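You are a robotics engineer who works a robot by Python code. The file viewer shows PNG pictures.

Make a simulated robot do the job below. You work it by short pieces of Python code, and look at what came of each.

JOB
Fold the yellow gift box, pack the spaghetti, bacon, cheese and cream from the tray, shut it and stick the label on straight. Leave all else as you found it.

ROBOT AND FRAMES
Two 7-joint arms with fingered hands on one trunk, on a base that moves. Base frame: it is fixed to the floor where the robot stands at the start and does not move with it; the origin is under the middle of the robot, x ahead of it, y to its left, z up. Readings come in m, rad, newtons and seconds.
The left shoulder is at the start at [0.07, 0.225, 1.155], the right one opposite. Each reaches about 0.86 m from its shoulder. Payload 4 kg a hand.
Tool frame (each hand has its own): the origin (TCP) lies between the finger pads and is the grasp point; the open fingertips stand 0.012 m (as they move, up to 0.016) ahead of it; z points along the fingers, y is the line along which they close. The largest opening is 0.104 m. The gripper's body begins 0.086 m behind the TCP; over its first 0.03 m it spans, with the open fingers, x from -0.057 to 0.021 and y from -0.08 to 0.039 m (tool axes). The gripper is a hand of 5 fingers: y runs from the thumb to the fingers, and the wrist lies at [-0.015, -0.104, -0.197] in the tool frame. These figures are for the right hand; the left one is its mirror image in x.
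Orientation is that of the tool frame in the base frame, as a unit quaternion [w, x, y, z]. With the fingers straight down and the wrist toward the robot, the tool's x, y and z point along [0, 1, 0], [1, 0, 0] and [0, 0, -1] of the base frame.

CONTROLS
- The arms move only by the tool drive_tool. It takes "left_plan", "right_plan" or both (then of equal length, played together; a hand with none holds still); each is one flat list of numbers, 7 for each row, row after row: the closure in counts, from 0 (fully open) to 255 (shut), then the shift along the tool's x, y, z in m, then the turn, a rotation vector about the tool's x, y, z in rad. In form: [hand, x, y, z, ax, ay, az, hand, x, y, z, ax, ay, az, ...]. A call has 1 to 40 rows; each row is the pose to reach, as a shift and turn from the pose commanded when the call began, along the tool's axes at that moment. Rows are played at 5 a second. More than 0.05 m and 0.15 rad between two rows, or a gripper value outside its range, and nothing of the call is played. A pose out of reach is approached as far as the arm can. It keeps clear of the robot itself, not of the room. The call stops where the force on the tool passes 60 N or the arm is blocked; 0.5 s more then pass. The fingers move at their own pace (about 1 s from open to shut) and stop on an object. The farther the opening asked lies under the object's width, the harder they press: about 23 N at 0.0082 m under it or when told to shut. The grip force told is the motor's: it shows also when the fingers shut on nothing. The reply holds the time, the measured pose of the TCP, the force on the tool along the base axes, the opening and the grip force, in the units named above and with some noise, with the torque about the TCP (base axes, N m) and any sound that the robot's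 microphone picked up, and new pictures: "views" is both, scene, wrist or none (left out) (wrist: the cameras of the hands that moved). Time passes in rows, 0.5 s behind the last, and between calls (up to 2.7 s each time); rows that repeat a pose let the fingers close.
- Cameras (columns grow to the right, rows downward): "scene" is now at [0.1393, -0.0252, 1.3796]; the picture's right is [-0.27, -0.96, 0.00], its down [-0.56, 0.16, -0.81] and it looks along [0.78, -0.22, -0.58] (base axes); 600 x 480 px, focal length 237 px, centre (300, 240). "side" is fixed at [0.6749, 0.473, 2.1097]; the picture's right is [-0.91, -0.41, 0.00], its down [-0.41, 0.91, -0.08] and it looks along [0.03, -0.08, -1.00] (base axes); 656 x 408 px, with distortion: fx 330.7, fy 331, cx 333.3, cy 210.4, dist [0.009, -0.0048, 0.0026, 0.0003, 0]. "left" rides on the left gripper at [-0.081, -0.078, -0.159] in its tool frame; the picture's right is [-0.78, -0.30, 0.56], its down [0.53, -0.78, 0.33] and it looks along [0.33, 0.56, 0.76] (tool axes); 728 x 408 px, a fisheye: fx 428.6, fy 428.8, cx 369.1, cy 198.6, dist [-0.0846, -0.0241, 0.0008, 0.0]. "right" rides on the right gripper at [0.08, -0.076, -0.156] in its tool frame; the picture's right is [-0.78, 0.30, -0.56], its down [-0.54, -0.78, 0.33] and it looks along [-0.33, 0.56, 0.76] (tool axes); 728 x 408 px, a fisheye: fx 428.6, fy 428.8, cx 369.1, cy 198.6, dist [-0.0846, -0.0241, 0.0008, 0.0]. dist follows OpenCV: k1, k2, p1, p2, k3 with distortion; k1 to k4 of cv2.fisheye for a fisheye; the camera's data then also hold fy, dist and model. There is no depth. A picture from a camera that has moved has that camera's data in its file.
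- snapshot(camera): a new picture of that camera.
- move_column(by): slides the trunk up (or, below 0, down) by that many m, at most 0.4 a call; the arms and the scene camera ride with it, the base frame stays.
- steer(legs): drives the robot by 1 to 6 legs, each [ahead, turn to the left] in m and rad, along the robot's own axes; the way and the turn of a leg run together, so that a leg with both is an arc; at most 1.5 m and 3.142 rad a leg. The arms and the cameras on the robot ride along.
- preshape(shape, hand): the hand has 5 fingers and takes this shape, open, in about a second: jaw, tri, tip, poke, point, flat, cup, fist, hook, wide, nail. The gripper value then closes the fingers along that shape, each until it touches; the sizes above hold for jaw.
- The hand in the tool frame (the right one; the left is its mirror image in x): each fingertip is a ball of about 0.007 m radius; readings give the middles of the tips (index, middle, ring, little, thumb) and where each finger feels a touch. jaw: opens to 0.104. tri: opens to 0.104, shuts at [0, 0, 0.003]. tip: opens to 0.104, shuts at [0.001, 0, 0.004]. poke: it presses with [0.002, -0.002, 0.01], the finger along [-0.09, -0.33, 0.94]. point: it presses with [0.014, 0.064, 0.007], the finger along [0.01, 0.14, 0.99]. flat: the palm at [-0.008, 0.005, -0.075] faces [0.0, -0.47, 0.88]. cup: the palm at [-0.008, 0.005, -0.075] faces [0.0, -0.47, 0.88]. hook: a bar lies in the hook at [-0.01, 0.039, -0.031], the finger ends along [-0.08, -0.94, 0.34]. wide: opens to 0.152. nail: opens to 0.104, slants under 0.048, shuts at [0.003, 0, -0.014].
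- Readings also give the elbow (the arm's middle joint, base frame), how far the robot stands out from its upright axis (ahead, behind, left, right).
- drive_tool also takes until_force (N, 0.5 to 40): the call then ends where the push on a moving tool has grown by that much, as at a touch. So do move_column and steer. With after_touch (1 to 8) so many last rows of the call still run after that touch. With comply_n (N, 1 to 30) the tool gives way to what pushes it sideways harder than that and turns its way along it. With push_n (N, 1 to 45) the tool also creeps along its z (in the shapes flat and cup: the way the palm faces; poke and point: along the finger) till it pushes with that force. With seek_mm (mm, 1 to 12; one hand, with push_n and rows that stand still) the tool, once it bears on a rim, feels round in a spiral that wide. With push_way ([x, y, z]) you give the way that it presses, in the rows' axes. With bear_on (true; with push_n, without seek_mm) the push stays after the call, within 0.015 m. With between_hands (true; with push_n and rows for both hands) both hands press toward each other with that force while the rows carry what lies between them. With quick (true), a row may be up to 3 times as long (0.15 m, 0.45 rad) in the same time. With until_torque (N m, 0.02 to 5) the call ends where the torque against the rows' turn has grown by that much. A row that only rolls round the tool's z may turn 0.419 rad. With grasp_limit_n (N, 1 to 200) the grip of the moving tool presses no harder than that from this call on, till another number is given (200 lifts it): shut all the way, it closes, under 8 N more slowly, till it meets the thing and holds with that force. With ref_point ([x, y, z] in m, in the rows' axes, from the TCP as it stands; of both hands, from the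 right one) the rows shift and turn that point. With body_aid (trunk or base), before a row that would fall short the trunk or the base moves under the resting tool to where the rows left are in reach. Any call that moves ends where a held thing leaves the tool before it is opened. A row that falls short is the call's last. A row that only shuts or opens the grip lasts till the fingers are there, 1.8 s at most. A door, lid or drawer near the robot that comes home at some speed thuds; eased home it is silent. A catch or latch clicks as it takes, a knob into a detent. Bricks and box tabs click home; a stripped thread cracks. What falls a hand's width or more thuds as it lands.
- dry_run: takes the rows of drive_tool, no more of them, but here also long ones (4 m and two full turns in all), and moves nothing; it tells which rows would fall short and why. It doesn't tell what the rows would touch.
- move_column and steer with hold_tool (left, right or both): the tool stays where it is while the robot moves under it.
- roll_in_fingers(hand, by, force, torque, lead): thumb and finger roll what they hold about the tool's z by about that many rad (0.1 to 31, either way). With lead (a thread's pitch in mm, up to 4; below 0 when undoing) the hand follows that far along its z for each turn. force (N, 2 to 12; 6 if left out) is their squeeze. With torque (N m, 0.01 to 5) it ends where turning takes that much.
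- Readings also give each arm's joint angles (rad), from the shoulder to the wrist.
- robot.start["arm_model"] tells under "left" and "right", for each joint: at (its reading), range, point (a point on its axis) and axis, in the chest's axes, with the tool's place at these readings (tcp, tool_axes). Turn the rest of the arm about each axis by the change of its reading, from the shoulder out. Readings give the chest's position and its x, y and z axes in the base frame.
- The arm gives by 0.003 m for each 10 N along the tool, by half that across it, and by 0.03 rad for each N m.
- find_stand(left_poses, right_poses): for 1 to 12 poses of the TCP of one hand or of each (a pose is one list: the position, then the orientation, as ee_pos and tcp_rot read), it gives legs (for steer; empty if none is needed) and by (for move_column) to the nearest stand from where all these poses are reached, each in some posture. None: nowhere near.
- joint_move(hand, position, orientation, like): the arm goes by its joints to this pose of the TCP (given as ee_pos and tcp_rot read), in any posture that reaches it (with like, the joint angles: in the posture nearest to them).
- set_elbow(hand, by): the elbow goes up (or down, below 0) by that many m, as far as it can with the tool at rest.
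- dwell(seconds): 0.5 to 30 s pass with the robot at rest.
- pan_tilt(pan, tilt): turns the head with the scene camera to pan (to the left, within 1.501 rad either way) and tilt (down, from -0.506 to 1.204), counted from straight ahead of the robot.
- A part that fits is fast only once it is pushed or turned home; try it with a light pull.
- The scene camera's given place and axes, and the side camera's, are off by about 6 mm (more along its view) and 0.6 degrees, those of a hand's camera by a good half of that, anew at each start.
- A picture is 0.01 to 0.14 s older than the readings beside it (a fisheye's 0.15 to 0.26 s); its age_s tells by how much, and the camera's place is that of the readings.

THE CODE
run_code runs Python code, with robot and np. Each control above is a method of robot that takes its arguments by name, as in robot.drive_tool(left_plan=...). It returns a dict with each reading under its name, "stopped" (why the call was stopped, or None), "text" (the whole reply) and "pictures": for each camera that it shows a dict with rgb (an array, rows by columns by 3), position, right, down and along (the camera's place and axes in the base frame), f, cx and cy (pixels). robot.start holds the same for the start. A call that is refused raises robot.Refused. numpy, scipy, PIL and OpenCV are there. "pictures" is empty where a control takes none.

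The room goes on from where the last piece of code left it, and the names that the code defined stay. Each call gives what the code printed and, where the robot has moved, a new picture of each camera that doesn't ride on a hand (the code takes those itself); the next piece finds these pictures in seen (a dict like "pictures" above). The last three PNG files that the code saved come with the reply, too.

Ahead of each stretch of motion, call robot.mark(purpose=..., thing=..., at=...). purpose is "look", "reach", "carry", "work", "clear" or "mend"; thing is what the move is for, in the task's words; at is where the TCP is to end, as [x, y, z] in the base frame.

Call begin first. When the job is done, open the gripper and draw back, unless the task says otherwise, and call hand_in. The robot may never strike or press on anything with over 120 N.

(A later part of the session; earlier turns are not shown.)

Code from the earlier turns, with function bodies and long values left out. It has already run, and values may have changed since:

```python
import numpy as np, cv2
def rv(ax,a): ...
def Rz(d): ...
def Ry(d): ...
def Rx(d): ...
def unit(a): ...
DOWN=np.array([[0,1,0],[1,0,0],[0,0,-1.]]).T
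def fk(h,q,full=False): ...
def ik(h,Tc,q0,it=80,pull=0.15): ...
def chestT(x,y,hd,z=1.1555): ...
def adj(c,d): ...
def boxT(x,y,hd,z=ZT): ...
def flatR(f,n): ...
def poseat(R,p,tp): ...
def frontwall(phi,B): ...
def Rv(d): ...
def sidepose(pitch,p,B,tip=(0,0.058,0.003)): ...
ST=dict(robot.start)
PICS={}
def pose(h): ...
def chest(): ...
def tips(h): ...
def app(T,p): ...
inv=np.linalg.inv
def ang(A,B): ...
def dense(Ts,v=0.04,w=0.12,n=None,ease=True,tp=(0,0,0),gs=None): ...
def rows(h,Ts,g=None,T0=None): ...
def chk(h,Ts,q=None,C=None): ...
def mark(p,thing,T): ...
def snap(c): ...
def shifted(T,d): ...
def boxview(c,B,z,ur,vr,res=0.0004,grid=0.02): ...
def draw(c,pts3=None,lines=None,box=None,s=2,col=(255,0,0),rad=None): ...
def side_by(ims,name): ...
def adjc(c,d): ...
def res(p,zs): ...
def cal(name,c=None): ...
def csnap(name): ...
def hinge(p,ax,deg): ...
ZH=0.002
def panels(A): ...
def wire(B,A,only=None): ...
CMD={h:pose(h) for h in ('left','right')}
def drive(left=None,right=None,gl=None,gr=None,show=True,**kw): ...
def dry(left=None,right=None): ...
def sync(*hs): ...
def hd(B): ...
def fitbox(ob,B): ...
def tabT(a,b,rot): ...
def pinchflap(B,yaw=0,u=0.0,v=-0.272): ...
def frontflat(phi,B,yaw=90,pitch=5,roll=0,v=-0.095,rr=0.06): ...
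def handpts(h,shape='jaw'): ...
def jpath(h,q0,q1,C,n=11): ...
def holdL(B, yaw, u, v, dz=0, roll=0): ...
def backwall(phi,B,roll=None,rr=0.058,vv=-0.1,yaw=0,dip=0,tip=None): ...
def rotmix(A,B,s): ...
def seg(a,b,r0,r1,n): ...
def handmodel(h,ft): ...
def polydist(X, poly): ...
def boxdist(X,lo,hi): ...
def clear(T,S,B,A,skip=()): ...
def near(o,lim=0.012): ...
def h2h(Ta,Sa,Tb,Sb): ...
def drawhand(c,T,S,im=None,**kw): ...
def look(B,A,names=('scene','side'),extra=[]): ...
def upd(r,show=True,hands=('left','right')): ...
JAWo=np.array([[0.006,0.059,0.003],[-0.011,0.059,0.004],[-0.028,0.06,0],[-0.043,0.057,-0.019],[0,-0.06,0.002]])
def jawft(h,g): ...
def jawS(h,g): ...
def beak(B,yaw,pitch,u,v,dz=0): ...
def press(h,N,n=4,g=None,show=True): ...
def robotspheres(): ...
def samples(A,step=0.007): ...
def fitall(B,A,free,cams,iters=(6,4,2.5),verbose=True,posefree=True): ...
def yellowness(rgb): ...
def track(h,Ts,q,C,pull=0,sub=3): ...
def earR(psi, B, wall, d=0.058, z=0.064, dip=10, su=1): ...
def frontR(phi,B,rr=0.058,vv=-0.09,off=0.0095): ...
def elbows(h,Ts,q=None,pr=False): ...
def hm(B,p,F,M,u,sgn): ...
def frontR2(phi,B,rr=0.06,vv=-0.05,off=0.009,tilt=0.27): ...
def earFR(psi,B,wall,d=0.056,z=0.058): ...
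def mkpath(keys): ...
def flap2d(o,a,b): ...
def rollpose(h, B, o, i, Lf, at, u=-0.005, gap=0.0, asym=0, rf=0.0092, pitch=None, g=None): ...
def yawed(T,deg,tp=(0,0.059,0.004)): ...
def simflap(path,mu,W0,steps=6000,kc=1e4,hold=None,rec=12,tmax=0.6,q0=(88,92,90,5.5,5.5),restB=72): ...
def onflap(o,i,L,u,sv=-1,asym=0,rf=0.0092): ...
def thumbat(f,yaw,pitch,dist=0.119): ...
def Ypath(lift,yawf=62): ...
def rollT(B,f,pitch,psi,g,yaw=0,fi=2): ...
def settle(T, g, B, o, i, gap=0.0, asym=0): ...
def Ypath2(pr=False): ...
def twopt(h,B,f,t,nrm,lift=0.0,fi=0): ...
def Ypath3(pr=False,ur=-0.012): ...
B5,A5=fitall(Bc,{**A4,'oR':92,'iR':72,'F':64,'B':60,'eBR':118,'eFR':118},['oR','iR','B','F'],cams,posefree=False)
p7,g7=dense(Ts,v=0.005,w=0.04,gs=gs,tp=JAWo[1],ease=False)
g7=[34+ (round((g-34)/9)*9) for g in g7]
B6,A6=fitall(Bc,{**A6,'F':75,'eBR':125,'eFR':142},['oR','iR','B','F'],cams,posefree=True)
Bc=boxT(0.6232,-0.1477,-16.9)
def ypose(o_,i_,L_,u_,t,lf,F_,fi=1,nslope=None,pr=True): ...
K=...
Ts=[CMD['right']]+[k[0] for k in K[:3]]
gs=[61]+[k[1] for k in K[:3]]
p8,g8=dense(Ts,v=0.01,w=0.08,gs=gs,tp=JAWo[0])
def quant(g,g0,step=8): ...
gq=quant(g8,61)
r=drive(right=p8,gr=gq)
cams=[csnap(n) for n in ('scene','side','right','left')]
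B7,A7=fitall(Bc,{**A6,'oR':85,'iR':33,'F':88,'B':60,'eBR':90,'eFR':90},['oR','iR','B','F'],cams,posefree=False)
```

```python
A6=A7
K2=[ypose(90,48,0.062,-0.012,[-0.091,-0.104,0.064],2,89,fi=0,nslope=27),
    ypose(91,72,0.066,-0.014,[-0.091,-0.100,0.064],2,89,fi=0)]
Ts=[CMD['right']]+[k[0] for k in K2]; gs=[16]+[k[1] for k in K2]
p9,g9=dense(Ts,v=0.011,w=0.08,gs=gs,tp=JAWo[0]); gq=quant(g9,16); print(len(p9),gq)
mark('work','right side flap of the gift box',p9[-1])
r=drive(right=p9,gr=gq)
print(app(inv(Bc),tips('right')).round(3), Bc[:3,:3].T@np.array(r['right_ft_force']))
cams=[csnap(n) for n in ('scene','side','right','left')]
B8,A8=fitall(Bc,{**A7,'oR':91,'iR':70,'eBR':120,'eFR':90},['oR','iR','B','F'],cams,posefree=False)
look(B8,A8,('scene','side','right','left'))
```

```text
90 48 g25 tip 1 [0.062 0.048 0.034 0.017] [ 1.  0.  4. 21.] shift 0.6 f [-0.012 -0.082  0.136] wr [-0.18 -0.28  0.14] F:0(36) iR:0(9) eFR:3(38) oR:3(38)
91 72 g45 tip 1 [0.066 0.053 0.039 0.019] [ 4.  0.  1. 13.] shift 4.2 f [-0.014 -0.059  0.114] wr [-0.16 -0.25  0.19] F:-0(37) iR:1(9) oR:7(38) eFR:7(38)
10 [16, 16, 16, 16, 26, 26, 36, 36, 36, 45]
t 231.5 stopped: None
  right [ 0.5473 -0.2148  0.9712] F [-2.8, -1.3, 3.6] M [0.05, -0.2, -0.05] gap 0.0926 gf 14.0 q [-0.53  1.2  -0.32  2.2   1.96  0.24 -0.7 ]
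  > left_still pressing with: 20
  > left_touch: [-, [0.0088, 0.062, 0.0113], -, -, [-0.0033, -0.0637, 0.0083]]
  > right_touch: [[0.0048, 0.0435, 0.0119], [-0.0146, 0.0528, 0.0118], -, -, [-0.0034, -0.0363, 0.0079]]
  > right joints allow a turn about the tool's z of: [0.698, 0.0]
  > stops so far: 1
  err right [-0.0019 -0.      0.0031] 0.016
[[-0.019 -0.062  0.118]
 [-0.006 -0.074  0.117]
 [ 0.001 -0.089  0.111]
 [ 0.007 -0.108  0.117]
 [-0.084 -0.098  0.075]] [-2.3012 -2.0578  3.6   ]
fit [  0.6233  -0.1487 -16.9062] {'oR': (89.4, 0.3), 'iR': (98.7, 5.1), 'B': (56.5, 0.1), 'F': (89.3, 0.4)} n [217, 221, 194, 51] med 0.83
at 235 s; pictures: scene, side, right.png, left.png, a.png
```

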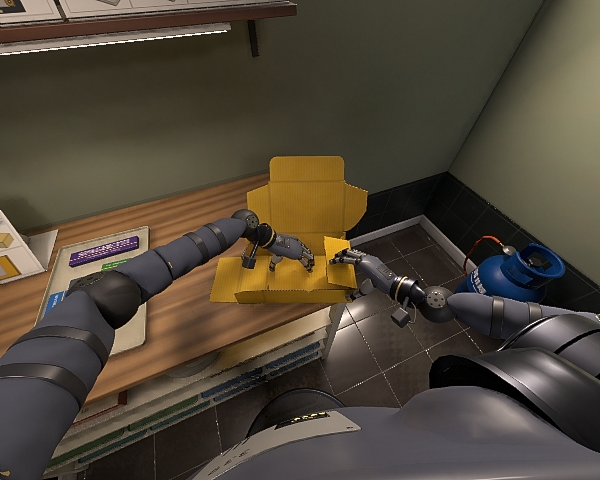

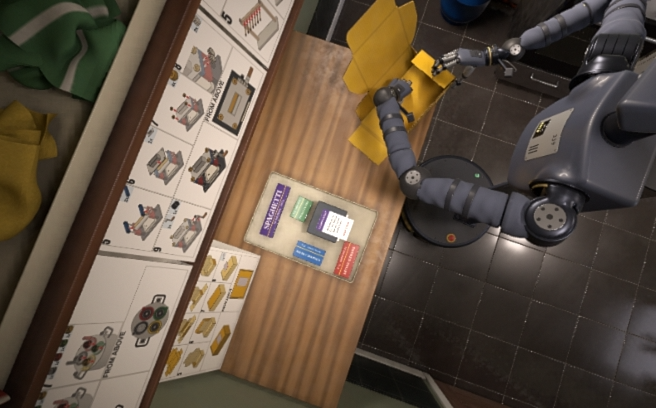

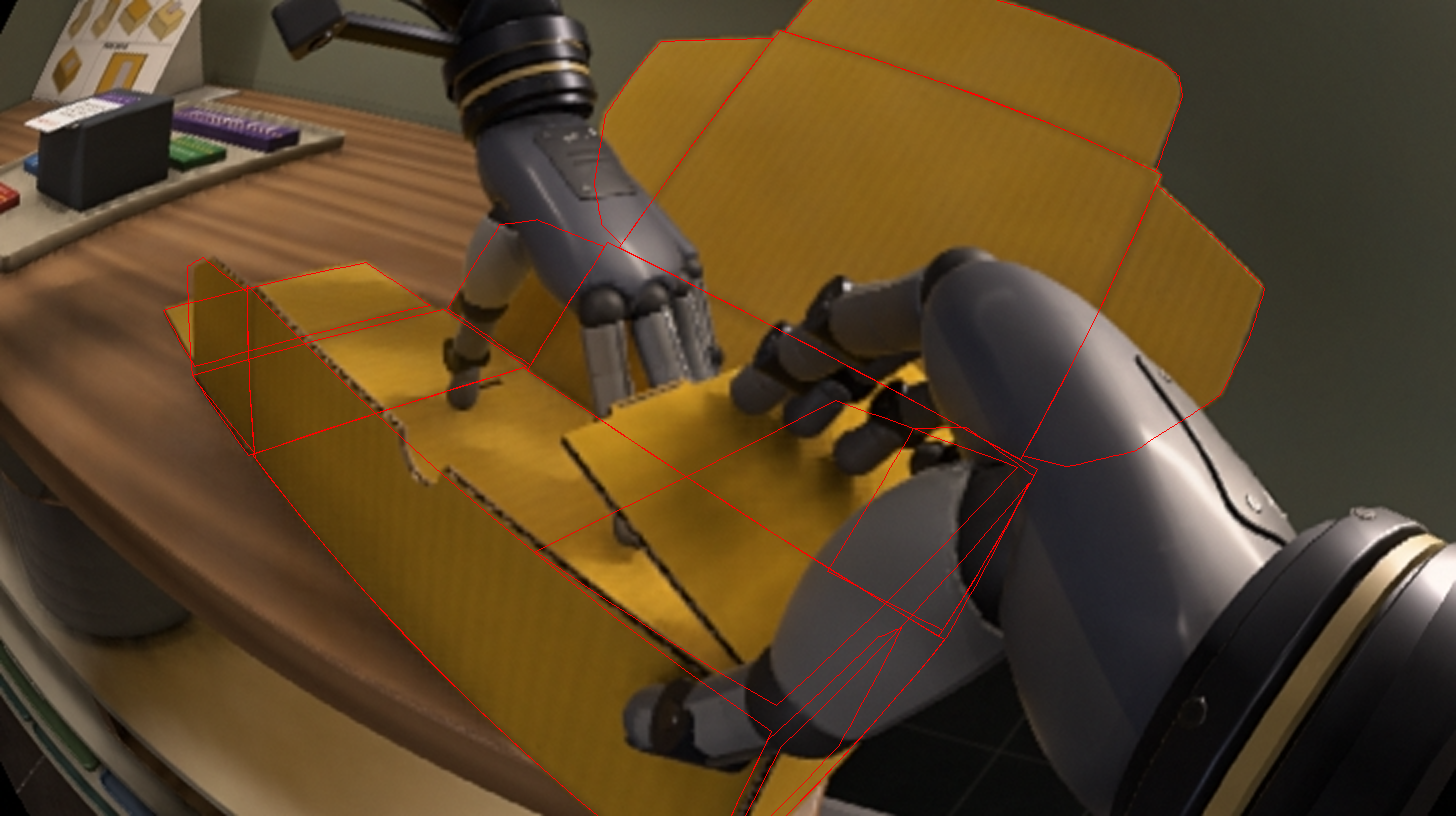

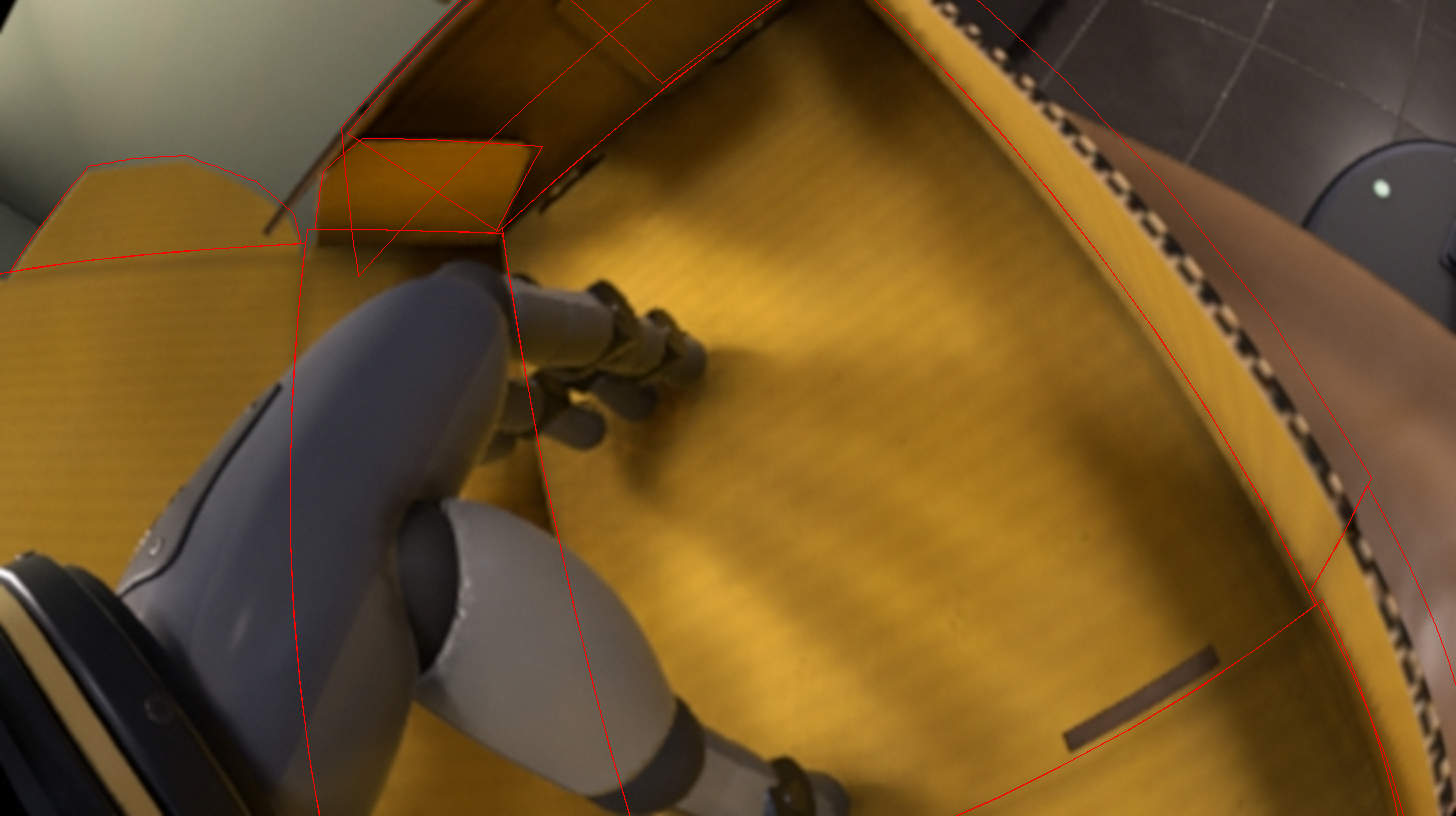

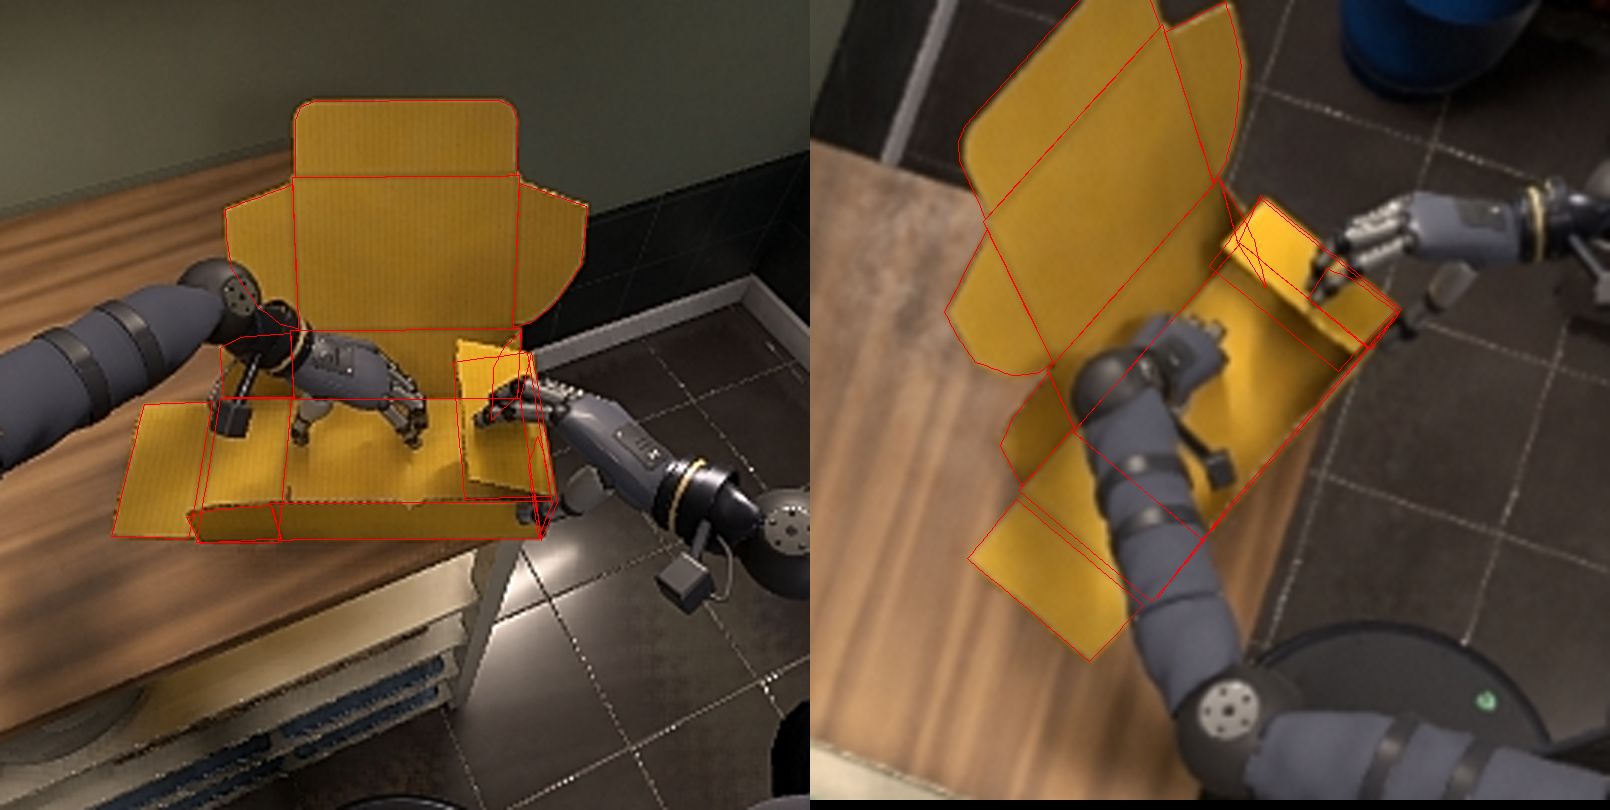

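```python
A8.update(iR=68,oR=90.5,F=90,eFR=90,eBR=120,B=56,lid=-2.5)
SLj=jawS('left',0); SRn=handmodel('right',ST['right_fingertips'])
def lidedge(Bdeg,lid,v=0.03,s=0.39):
    Tp=panels({'B':Bdeg,'lid':lid})['tuck'][0]; return app(Tp,[s,v,ZH]),Tp[:3,2]
def hookL(p,yaw,pitch,fi=0): return Bc@poseat(Rz(yaw)@Ry(-pitch)@DOWN,p,jawft('left',0)[fi])
sync('left'); L0=CMD['left']
e0,_=lidedge(56,-2.5); print(e0)
yaw,pit=-30,28
def hookat(Bd,ld,over=0.022,gap=0.0,pitch=pit):
    e,_=lidedge(Bd,ld); R=Rz(yaw)@Ry(-pitch)@DOWN
    p=e+R[:,2]*over+np.array([0.0105+gap,0,0])
    return hookL(p,yaw,pitch)
H=[L0,shifted(L0,Bc[:3,:3]@[-0.004,0.008,0.05]),
   poseat(rotmix(L0,hookat(56,-2.5),0.35),app(Bc,[0.055,0.02,0.17]),jawft('left',0)[0]),
   poseat(rotmix(L0,hookat(56,-2.5),0.8),app(Bc,[0.19,0.03,0.28]),jawft('left',0)[0]),
   hookL(e0+[0.014,0,0.026],yaw,pit),hookat(56,-2.5,gap=0.008)]
pl=dense(H,v=0.045,w=0.12,tp=jawft('left',0)[0]); print(len(pl))
for T in pl: print(app(inv(Bc)@T,jawft('left',0)[0]).round(3),near(clear(T,SLj,Bc,A8),0.025),'h2h %.0f'%(1000*h2h(T,SLj,pose('right'),SRn)))
H2=[H[-1]]
for Bd,ld in ((60,0),(70,4),(80,9),(87,14)):
    T=hookat(Bd,ld,pitch=pit-(Bd-56)*0.3); H2.append(T); print(Bd,app(inv(Bc)@T,jawft('left',0)[0]).round(3),near(clear(T,SLj,Bc,{**A8,'B':Bd,'lid':ld}),0.025),'h2h %.0f'%(1000*h2h(T,SLj,pose('right'),SRn)))
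pl2=dense(H2,v=0.025,w=0.1); print(len(pl2))
for q_,e_,m_ in track('left',pl+pl2,np.array(ST['left_joint angles']),chest(),0.02)[::3]: print(q_.round(2),round(e_,4),round(m_,2),app(chest(),fk('left',q_,True)[1][3]).round(2))
dry(left=pl+pl2)
```

```text
[0.262  0.03   0.2524]
14
[ 0.019 -0.004  0.04 ] table:22(36) h2h 65
[0.017 0.001 0.073]  h2h 61
[0.022 0.006 0.105]  h2h 66
[0.034 0.012 0.133]  h2h 78
[0.049 0.018 0.16 ]  h2h 99
[0.067 0.023 0.188]  h2h 125
[0.092 0.026 0.22 ]  h2h 154
[0.124 0.027 0.251]  h2h 187
[0.159 0.029 0.273]  h2h 222
[0.195 0.03  0.28 ]  h2h 233
[0.244 0.032 0.28 ] tuck:19(9) h2h 246
[0.278 0.029 0.277] tuck:21(0) h2h 236
[0.288 0.026 0.25 ] lid:7(36) tuck:11(36) dL:25(36) h2h 217
[0.289 0.025 0.233] lid:-4(36) tuck:2(3) dL:23(36) h2h 205
60 [0.255 0.025 0.25 ] tuck:-2(2) lid:16(36) h2h 210
70 [0.19  0.026 0.277] tuck:-2(2) h2h 205
80 [0.116 0.026 0.289] tuck:-2(2) h2h 186
87 [0.058 0.026 0.286] tuck:-2(2) h2h 173
12
[ 1.14  0.1  -1.56  1.05  1.82 -0.96 -1.14] 0.0 0.5 [0.53 0.24 1.19]
[ 1.24  0.3  -1.52  1.41  1.73 -0.82 -0.76] 0.0 0.71 [0.53 0.31 1.22]
[ 1.34  0.38 -1.5   1.54  1.54 -0.65 -0.3 ] 0.0 0.78 [0.53 0.33 1.25]
[ 1.4   0.26 -1.48  1.35  1.25 -0.54  0.13] 0.0 0.66 [0.55 0.29 1.27]
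[ 1.33  0.01 -1.46  0.91  1.14 -0.38  0.2 ] 0.0 0.41 [0.55 0.21 1.25]
[ 1.3   0.08 -1.45  1.08  0.94 -0.45  0.4 ] 0.0 0.49 [0.55 0.23 1.24]
[ 1.31  0.23 -1.4   1.45  0.78 -0.68  0.61] 0.0 0.63 [0.54 0.28 1.24]
[ 1.31  0.33 -1.37  1.75  0.73 -0.88  0.74] 0.0 0.73 [0.54 0.32 1.25]
[ 1.3   0.4  -1.37  1.99  0.69 -1.03  0.85] 0.0 0.53 [0.53 0.34 1.24]
dry: every row is in reach
left fingertips at the last pose, as now bent (base frame): [[0.684, -0.141, 1.145], [0.698, -0.129, 1.145], [0.71, -0.117, 1.147], [0.715, -0.101, 1.166], [0.614, -0.054, 1.111]]
at 237 s; pictures: scene, side
```

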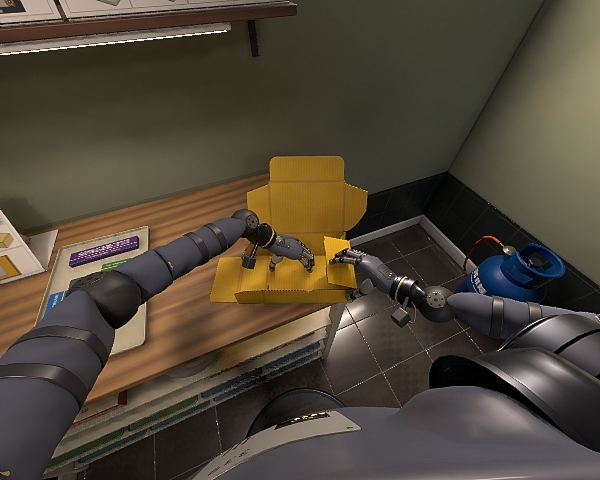

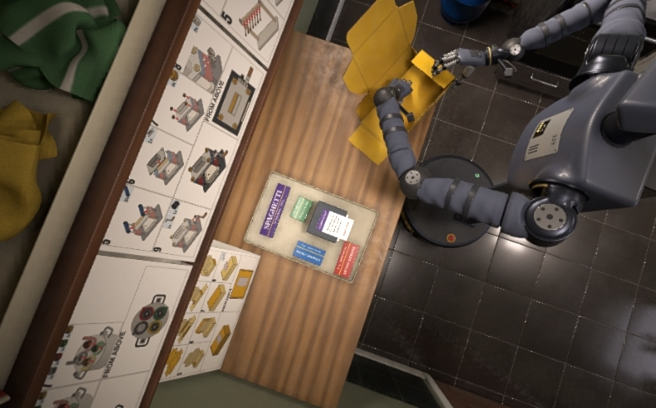

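```python
yaw,pit=-22,15
def hookat(Bd,ld,over=0.022,gap=0.0,pitch=None):
    pitch=pit if pitch is None else pitch
    e,_=lidedge(Bd,ld); R=Rz(yaw)@Ry(-pitch)@DOWN
    return hookL(e+R[:,2]*over+np.array([0.0115+gap,0,0]),yaw,pitch)
Th=hookat(56,-2.5,gap=0.008); print(near(clear(Th,SLj,Bc,A8),0.03))
H=[L0,shifted(L0,Bc[:3,:3]@[-0.004,0.008,0.055]),
   poseat(rotmix(L0,Th,0.4),app(Bc,[0.055,0.02,0.185]),jawft('left',0)[0]),
   poseat(rotmix(L0,Th,0.75),app(Bc,[0.15,0.03,0.272]),jawft('left',0)[0])]
pl=dense(H,v=0.045,w=0.12,tp=jawft('left',0)[0]); print(len(pl))
print([near(clear(T,SLj,Bc,A8),0.025) for T in pl])
dry(left=pl+[Th])
mark('reach','lid of the gift box',Th)
r=drive(left=pl,gl=0); sync('left')
upd(r,hands=('right',))
print(app(inv(Bc),tips('right')).round(3), Bc[:3,:3].T@np.array(r['right_ft_force']))
cams=[csnap(n) for n in ('scene','side','right','left')]
B9,A9=fitall(Bc,A8,['oR','B','F','lid'],cams)
look(B9,A9,('scene','side','right','left'))
```

```text
tuck:6(3) lid:25(36)
11
['table:22(36)', '', '', '', '', '', '', '', '', '', '']
dry: every row is in reach
left fingertips at the last pose, as now bent (base frame): [[0.903, -0.208, 1.088], [0.914, -0.195, 1.088], [0.925, -0.181, 1.091], [0.929, -0.165, 1.11], [0.82, -0.13, 1.062]]
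t 239.5 stopped: stopped in row 2 (right hand): the held thing left the tool; the commanded pose is now the measured one
  left [ 0.6644 -0.1044  0.8928] F [0.2, -0.4, 1.4] M [0.02, 0.05, 0.01] gap 0.0962 gf 0.1 q [ 1.1   0.07 -1.55  1.    1.82 -0.96 -1.19]
  > left_touch: [-, [0.0089, 0.0603, 0.0123], -, -, [0.0, -0.0586, 0.0096]]
  > right_touch: [-, [-0.016, 0.0505, 0.0118], -, -, -]
  > left joints allow a turn about the tool's z of: [0.524, -0.524]
  > stops so far: 1
  > stopped in row 2 (right hand): the held thing left the tool; the commanded pose is now the measured one
t 239.5 stopped: stopped in row 2 (right hand): the held thing left the tool; the commanded pose is now the measured one
  right [ 0.5481 -0.2137  0.9725] F [-0.8, 0.6, 2.5] M [0.01, -0.12, 0.01] gap 0.0865 gf 0.1 q [-0.55  1.19 -0.3   2.21  1.94  0.23 -0.69]
  > left_touch: [-, [0.0089, 0.0603, 0.0123], -, -, [0.0, -0.0586, 0.0096]]
  > right_touch: [-, [-0.016, 0.0505, 0.0118], -, -, -]
  > left joints allow a turn about the tool's z of: [0.524, -0.524]
  > stops so far: 1
  > stopped in row 2 (right hand): the held thing left the tool; the commanded pose is now the measured one
[[-0.015 -0.061  0.124]
 [-0.005 -0.072  0.118]
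 [ 0.003 -0.086  0.114]
 [ 0.007 -0.107  0.118]
 [-0.092 -0.102  0.073]] [-0.9399  0.3415  2.5   ]
fit [  0.6233  -0.1489 -16.7542] {'oR': (89.6, 0.3), 'B': (55.4, 0.6), 'F': (94.2, 0.1), 'lid': (-0.8, 0.9)} n [214, 215, 194, 56] med 0.82
at 240 s; pictures: scene, side, right.png, left.png, a.png
```

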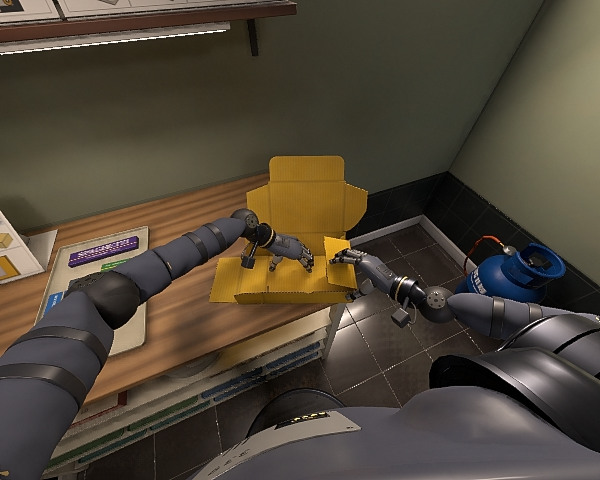

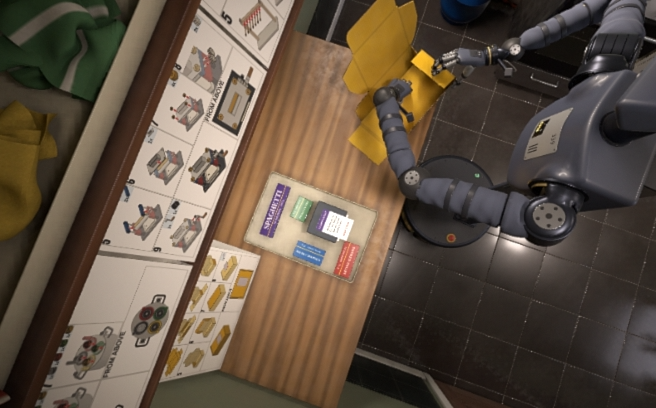

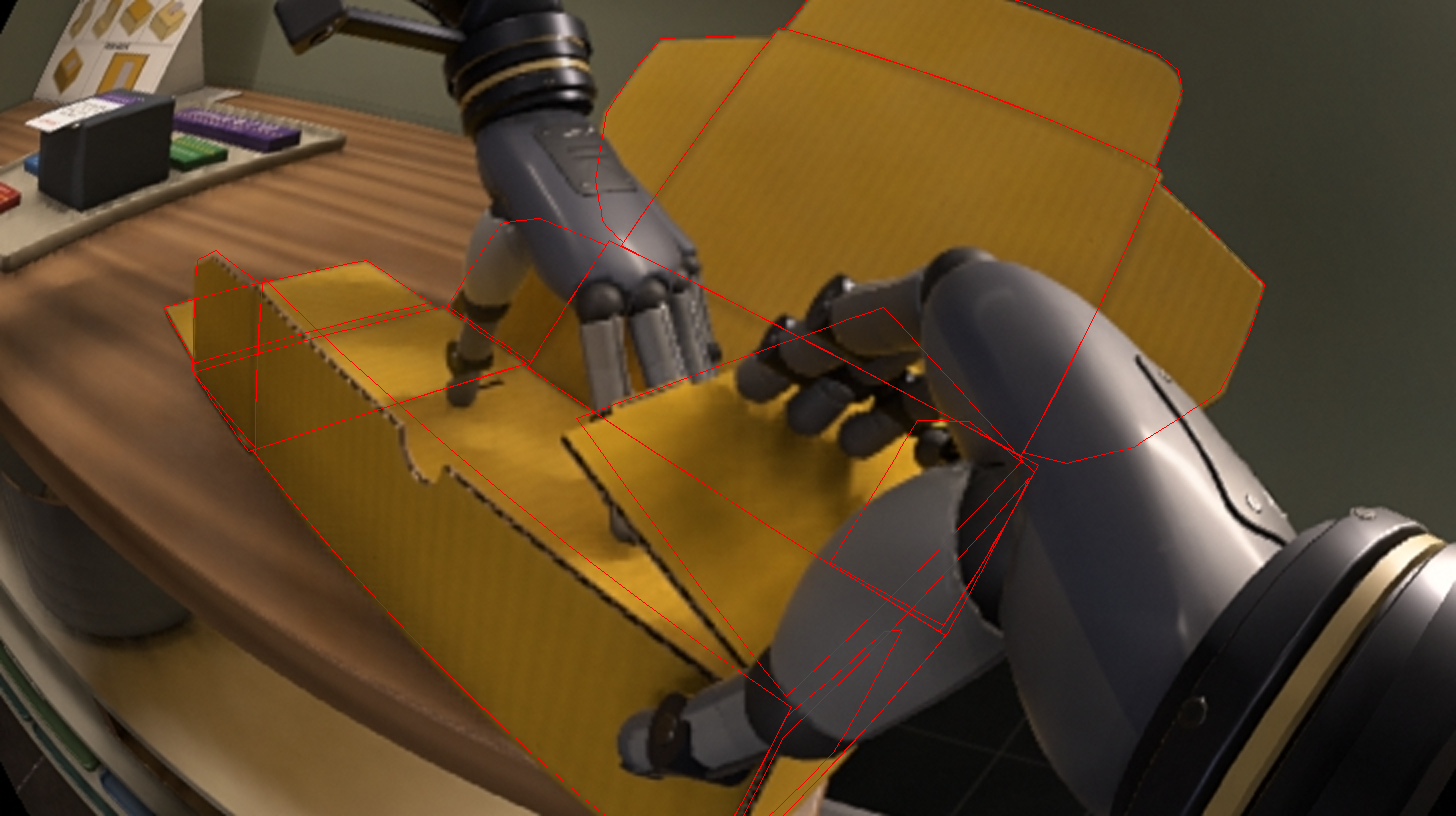

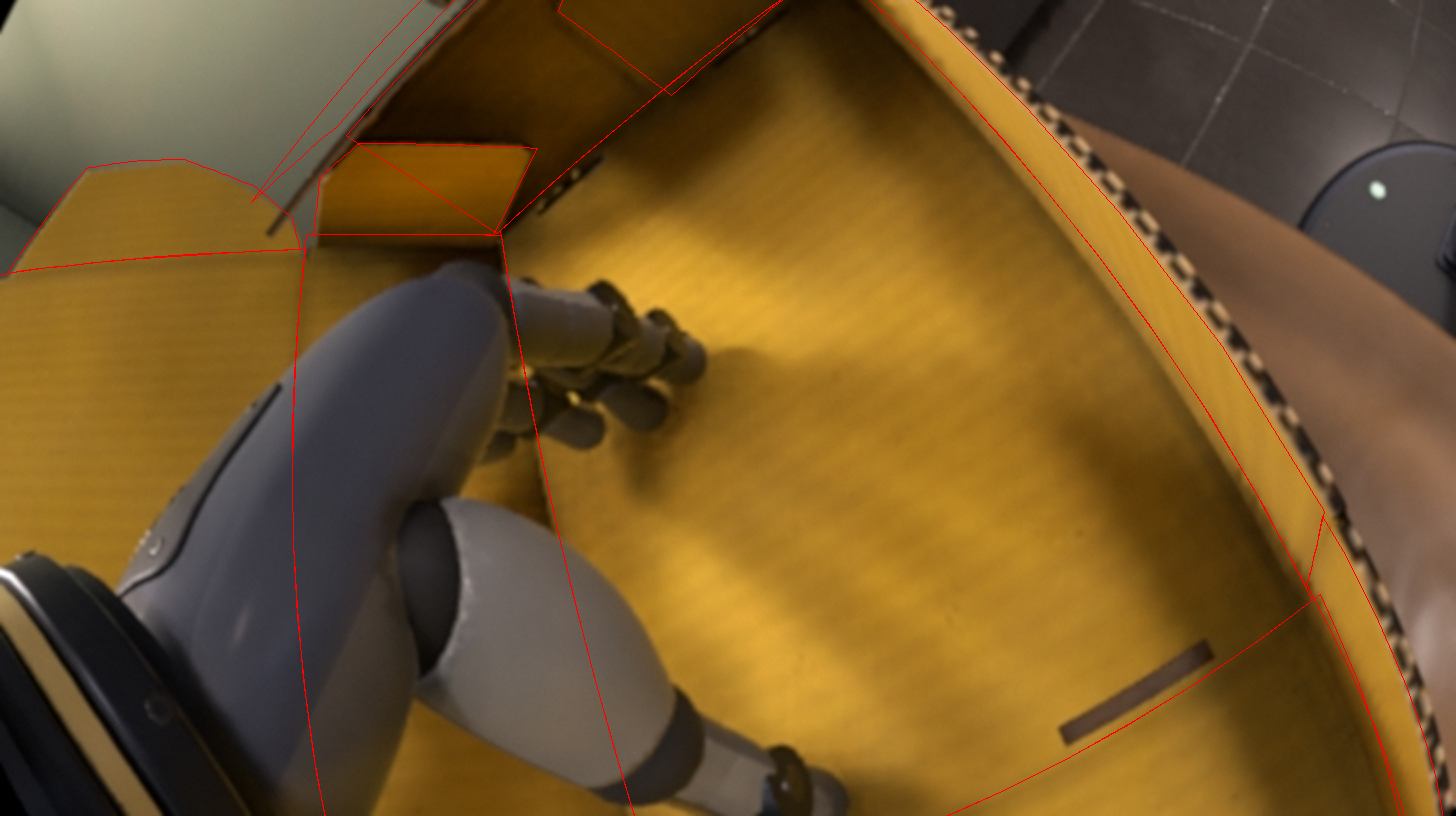

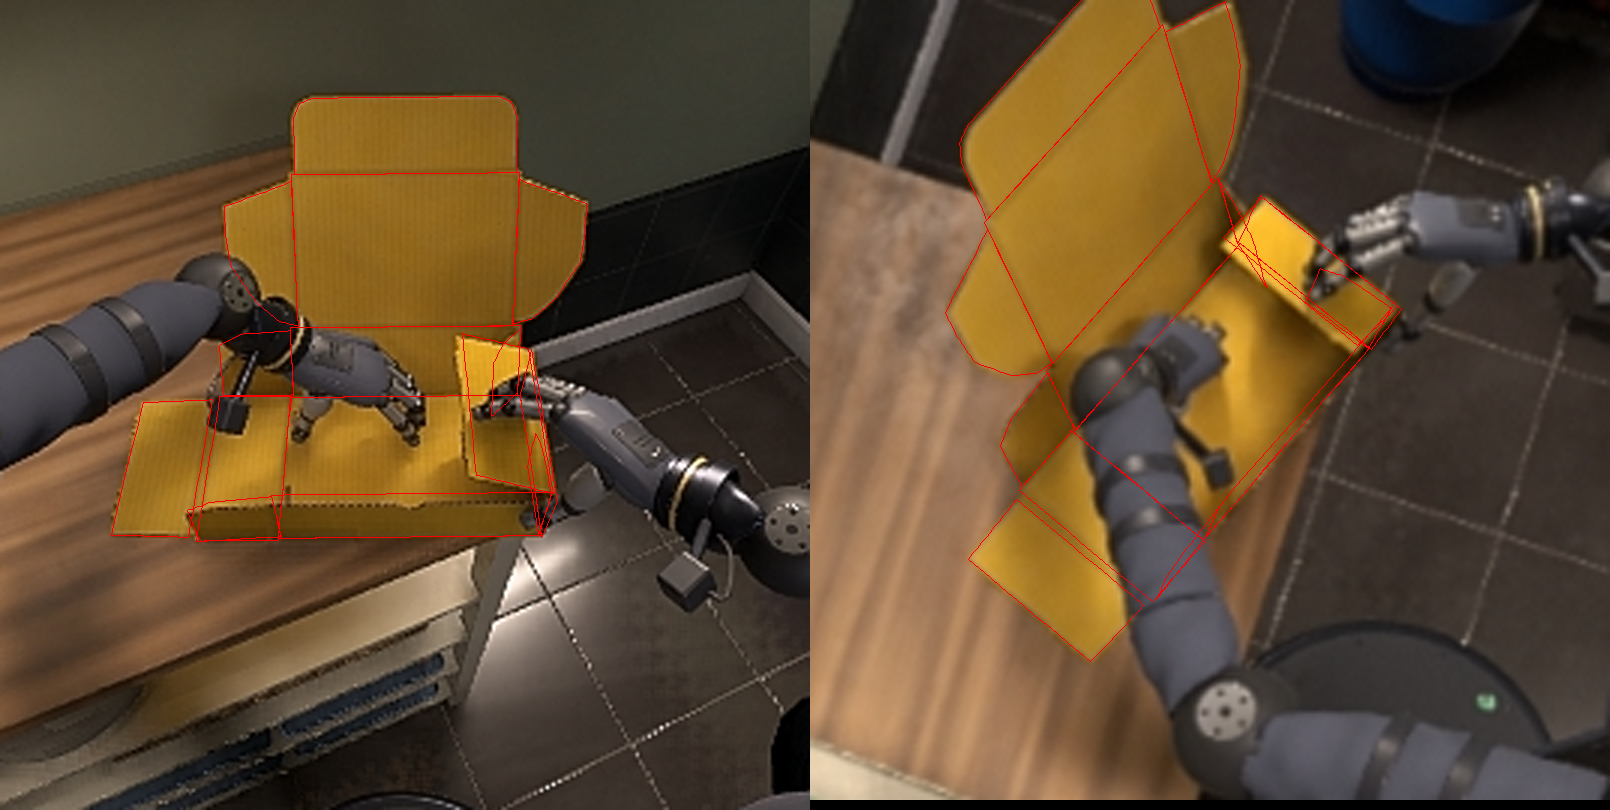

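```python
sync('left'); CMDR_old=CMD['right'].copy(); L0=CMD['left']
Bc=boxT(0.6233,-0.1485,-16.8)
e0,_=lidedge(55.5,-1.5); print(e0)
Th=hookat(55.5,-1.5,gap=0.008)
H=[L0,shifted(L0,Bc[:3,:3]@[-0.004,0.008,0.05]),
   poseat(rotmix(L0,Th,0.4),app(Bc,[0.055,0.02,0.175]),jawft('left',0)[0]),
   poseat(rotmix(L0,Th,0.8),app(Bc,[0.19,0.03,0.28]),jawft('left',0)[0]),
   hookL(e0+[0.016,0,0.026],yaw,pit),Th]
pl=dense(H,v=0.045,w=0.12,tp=jawft('left',0)[0]); print(len(pl))
print([near(clear(T,SLj,Bc,{**A8,'B':55.5,'lid':-1.5}),0.025) for T in pl])
mark('reach','lid of the gift box',Th)
r=drive(left=pl,gl=0)
upd(r,hands=('right',))
print(app(inv(Bc),tips('left')).round(3))
look(Bc,{**A8,'B':55.5,'lid':-1.5},('scene','side','right','left'))
```

```text
[0.2609 0.03   0.2532]
15
['table:22(36)', '', '', '', '', '', '', '', '', '', '', 'tuck:17(9)', 'tuck:22(0)', 'tuck:11(1)', 'tuck:6(3)']
t 243.1 stopped: None
  left [ 0.8633 -0.1634  1.0934] F [1.8, 0.6, 2.5] M [-0.13, 0.06, 0.09] gap 0.0959 gf 0.1 q [ 1.45 -0.07 -1.58  0.88  1.12 -0.63  0.47]
  > left_touch: [[-0.0097, 0.0448, -0.0299], -, -, -, -]
  > right_touch: [-, [-0.0154, 0.0514, 0.0119], -, -, -]
  > left joints allow a turn about the tool's z of: [0.175, -1.047]
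  > stops so far: 1
  err left [-0.0003  0.0001  0.0018] 0.005
t 243.1 stopped: None
  right [ 0.5482 -0.2143  0.9712] F [0.2, 0.1, 2.3] M [0.02, -0.09, -0.01] gap 0.0864 gf 0.1 q [-0.54  1.21 -0.3   2.22  1.96  0.24 -0.7 ]
  > left_touch: [[-0.0097, 0.0448, -0.0299], -, -, -, -]
  > right_touch: [-, [-0.0154, 0.0514, 0.0119], -, -, -]
  > left joints allow a turn about the tool's z of: [0.175, -1.047]
  > stops so far: 1
[[0.286 0.028 0.235]
 [0.292 0.044 0.233]
 [0.298 0.06  0.236]
 [0.296 0.076 0.255]
 [0.18  0.077 0.205]]
at 244 s; pictures: scene, side, right.png, left.png, a.png
```

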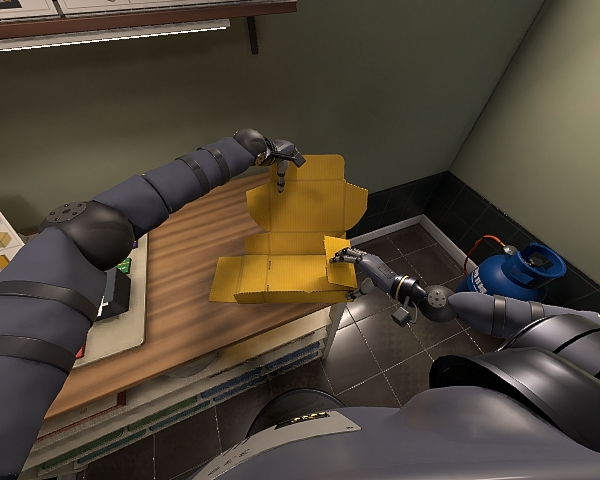

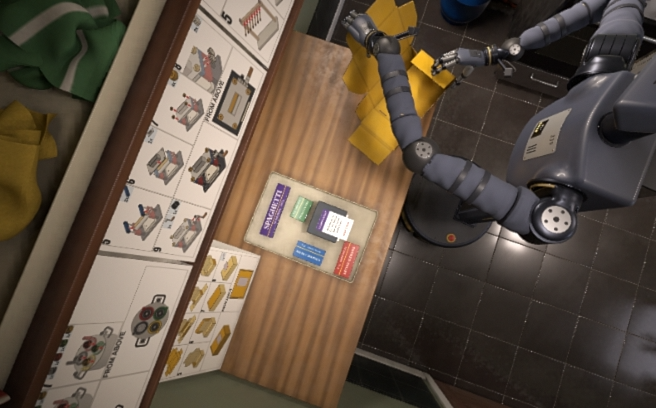

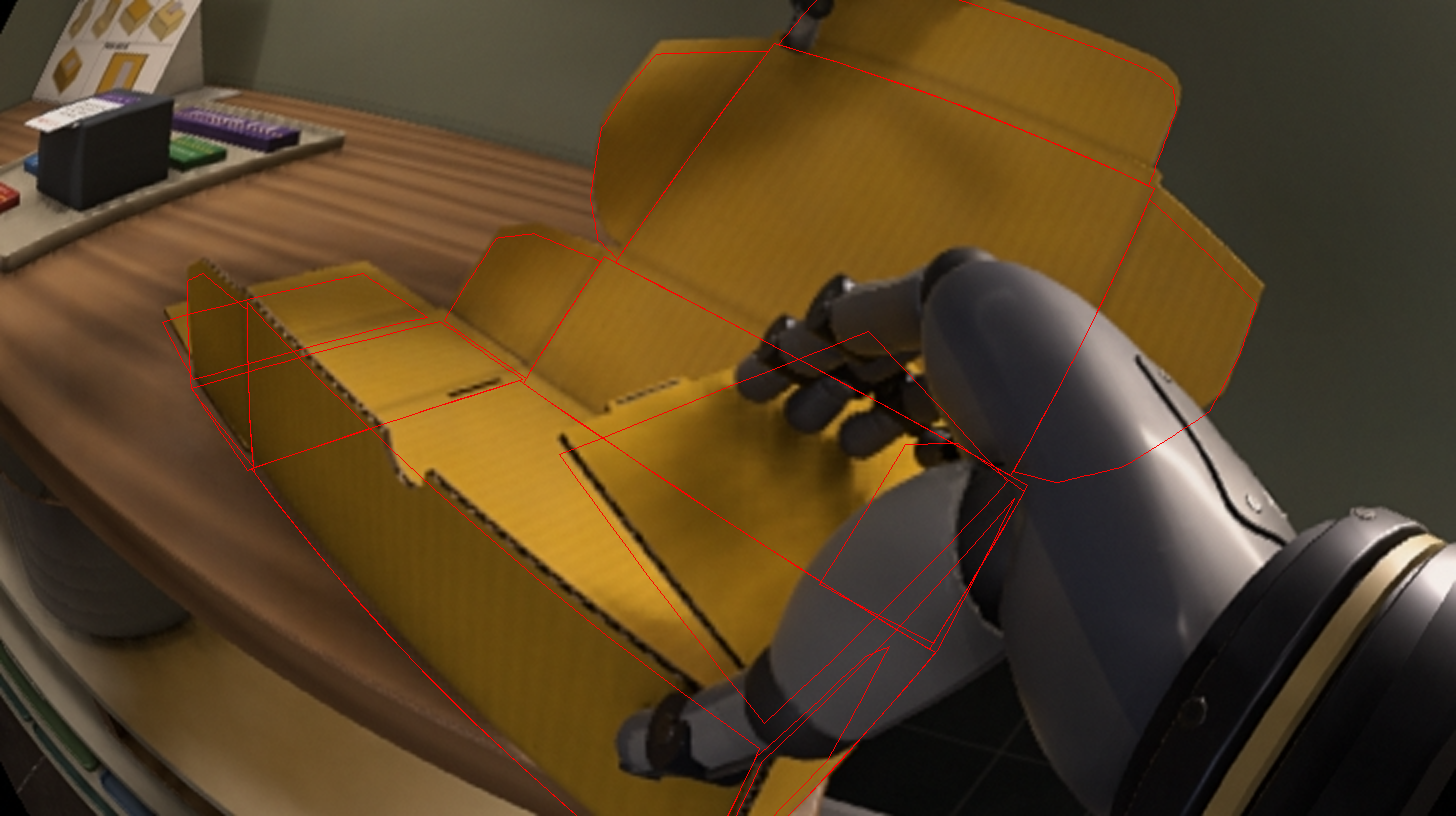

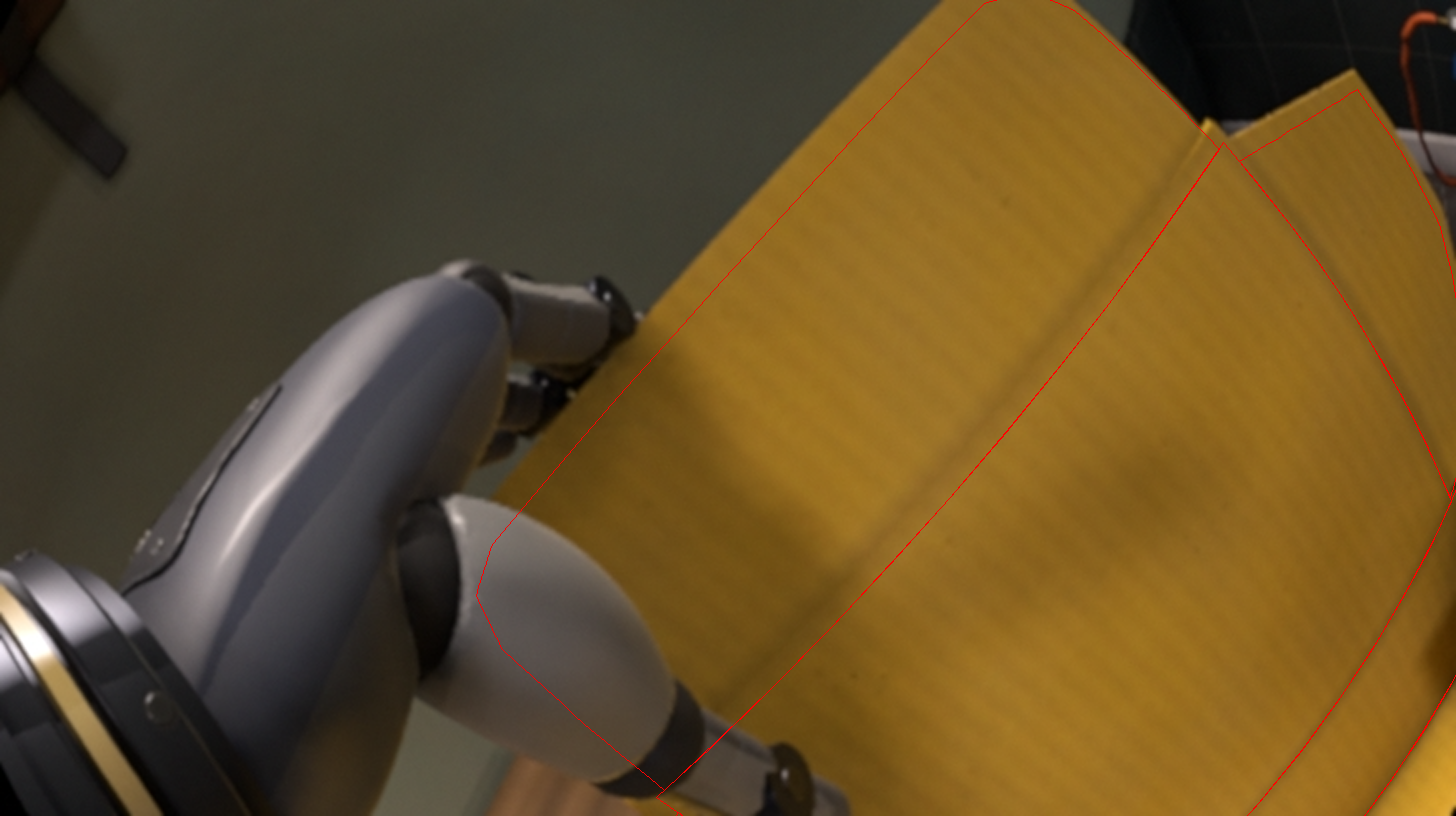

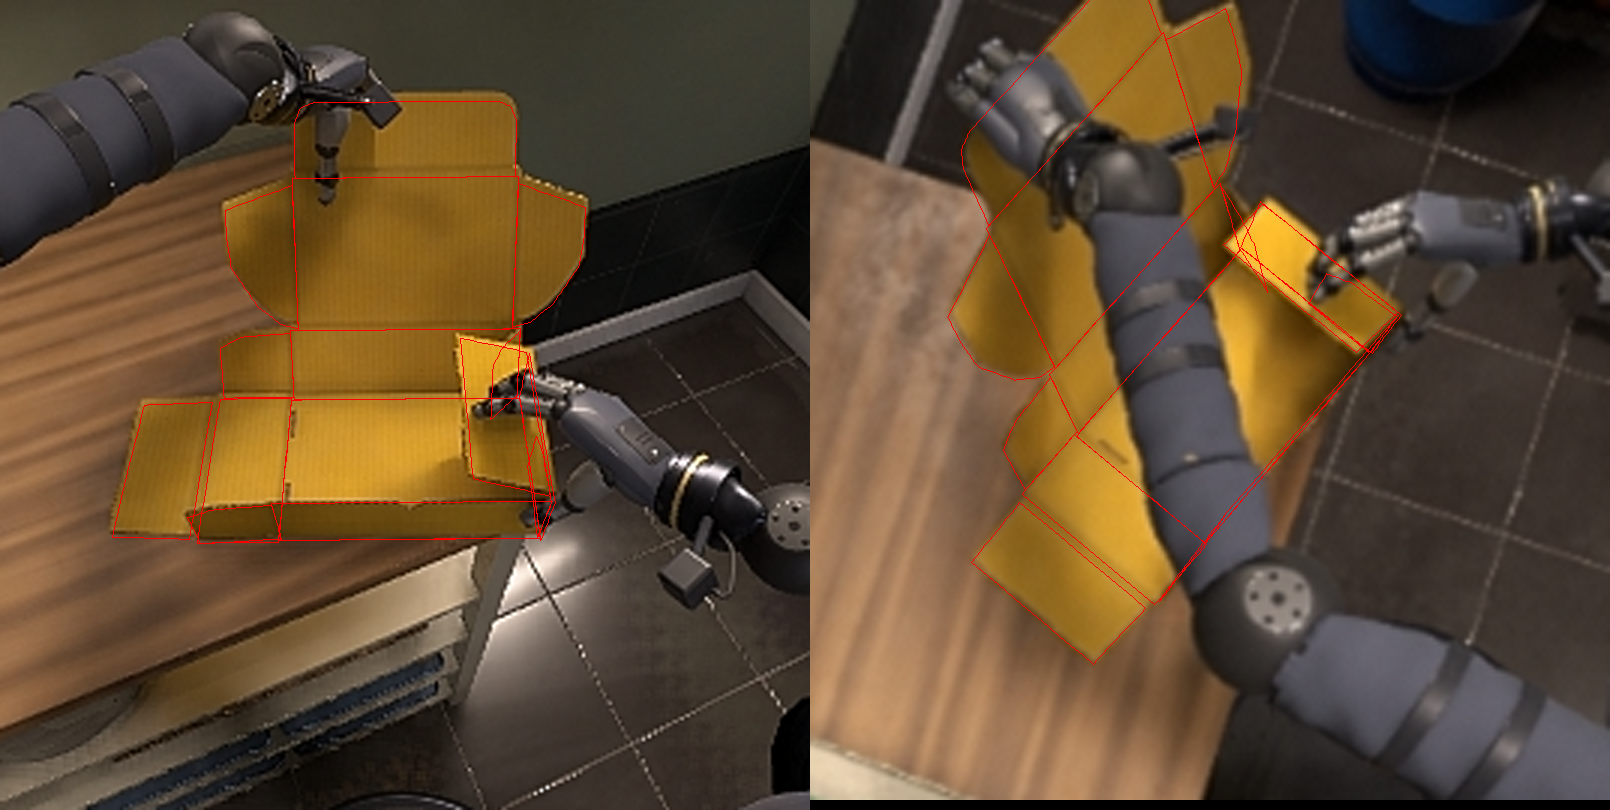

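```python
def lidedge(Bdeg,lid,v=0.03,s=0.397):
    Tp=panels({'B':Bdeg,'lid':lid})['tuck'][0]; return app(Tp,[s,v,ZH]),Tp[:3,2]
H2=[CMD['left']]
for Bd,ld in ((59,-0.5),(70,4),(80,9),(86,13)):
    T=hookat(Bd,ld,pitch=pit-(Bd-56)*0.15,gap=0.003); H2.append(T); print(Bd,app(inv(Bc)@T,jawft('left',0)[0]).round(3),'h2h %.0f'%(1000*h2h(T,SLj,pose('right'),SRn)))
pl2=dense(H2,v=0.022,w=0.1); print(len(pl2))
mark('work','back wall of the gift box',pl2[-1])
r=drive(left=pl2,gl=0)
upd(r,hands=('right',))
cams=[csnap(n) for n in ('scene','side','right','left')]
B10,A10=fitall(Bc,{**A8,'B':86,'lid':13,'eBR':92,'F':87},['oR','B','F','lid','tuck'],cams)
look(B10,A10,('scene','side','right','left'))
```

```text
59 [0.265 0.028 0.25 ] h2h 229
70 [0.192 0.028 0.283] h2h 204
80 [0.117 0.028 0.295] h2h 188
86 [0.068 0.028 0.293] h2h 182
13
t 247.1 stopped: None
  left [ 0.6532 -0.097   1.157 ] F [0.2, 0.8, 0.4] M [0.0, 0.0, 0.04] gap 0.0959 gf 0.1 q [ 1.59  0.32 -1.57  1.95  0.86 -1.12  1.13]
  > left_touch: [[-0.0102, 0.0441, -0.0253], -, -, -, -]
  > right_touch: [-, [-0.0149, 0.0508, 0.0124], -, -, -]
  > left joints allow a turn about the tool's z of: [3.491, -2.269]
  > stops so far: 1
  err left [-0.0012  0.0024 -0.0005] 0.009
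t 247.1 stopped: None
  right [ 0.5482 -0.2141  0.9709] F [-0.7, 0.4, 1.1] M [-0.02, -0.05, 0.02] gap 0.0864 gf 0.1 q [-0.54  1.19 -0.31  2.21  1.95  0.23 -0.7 ]
  > left_touch: [[-0.0102, 0.0441, -0.0253], -, -, -, -]
  > right_touch: [-, [-0.0149, 0.0508, 0.0124], -, -, -]
  > left joints allow a turn about the tool's z of: [3.491, -2.269]
  > stops so far: 1
fit [  0.6194  -0.1435 -13.7091] {'oR': (89.4, 0.2), 'B': (91.0, 0.4), 'F': (85.9, 0.3), 'lid': (4.5, 0.7), 'tuck': (4.7, 0.6)} n [169, 65, 173, 139] med 0.44
at 248 s; pictures: scene, side, right.png, left.png, a.png
```

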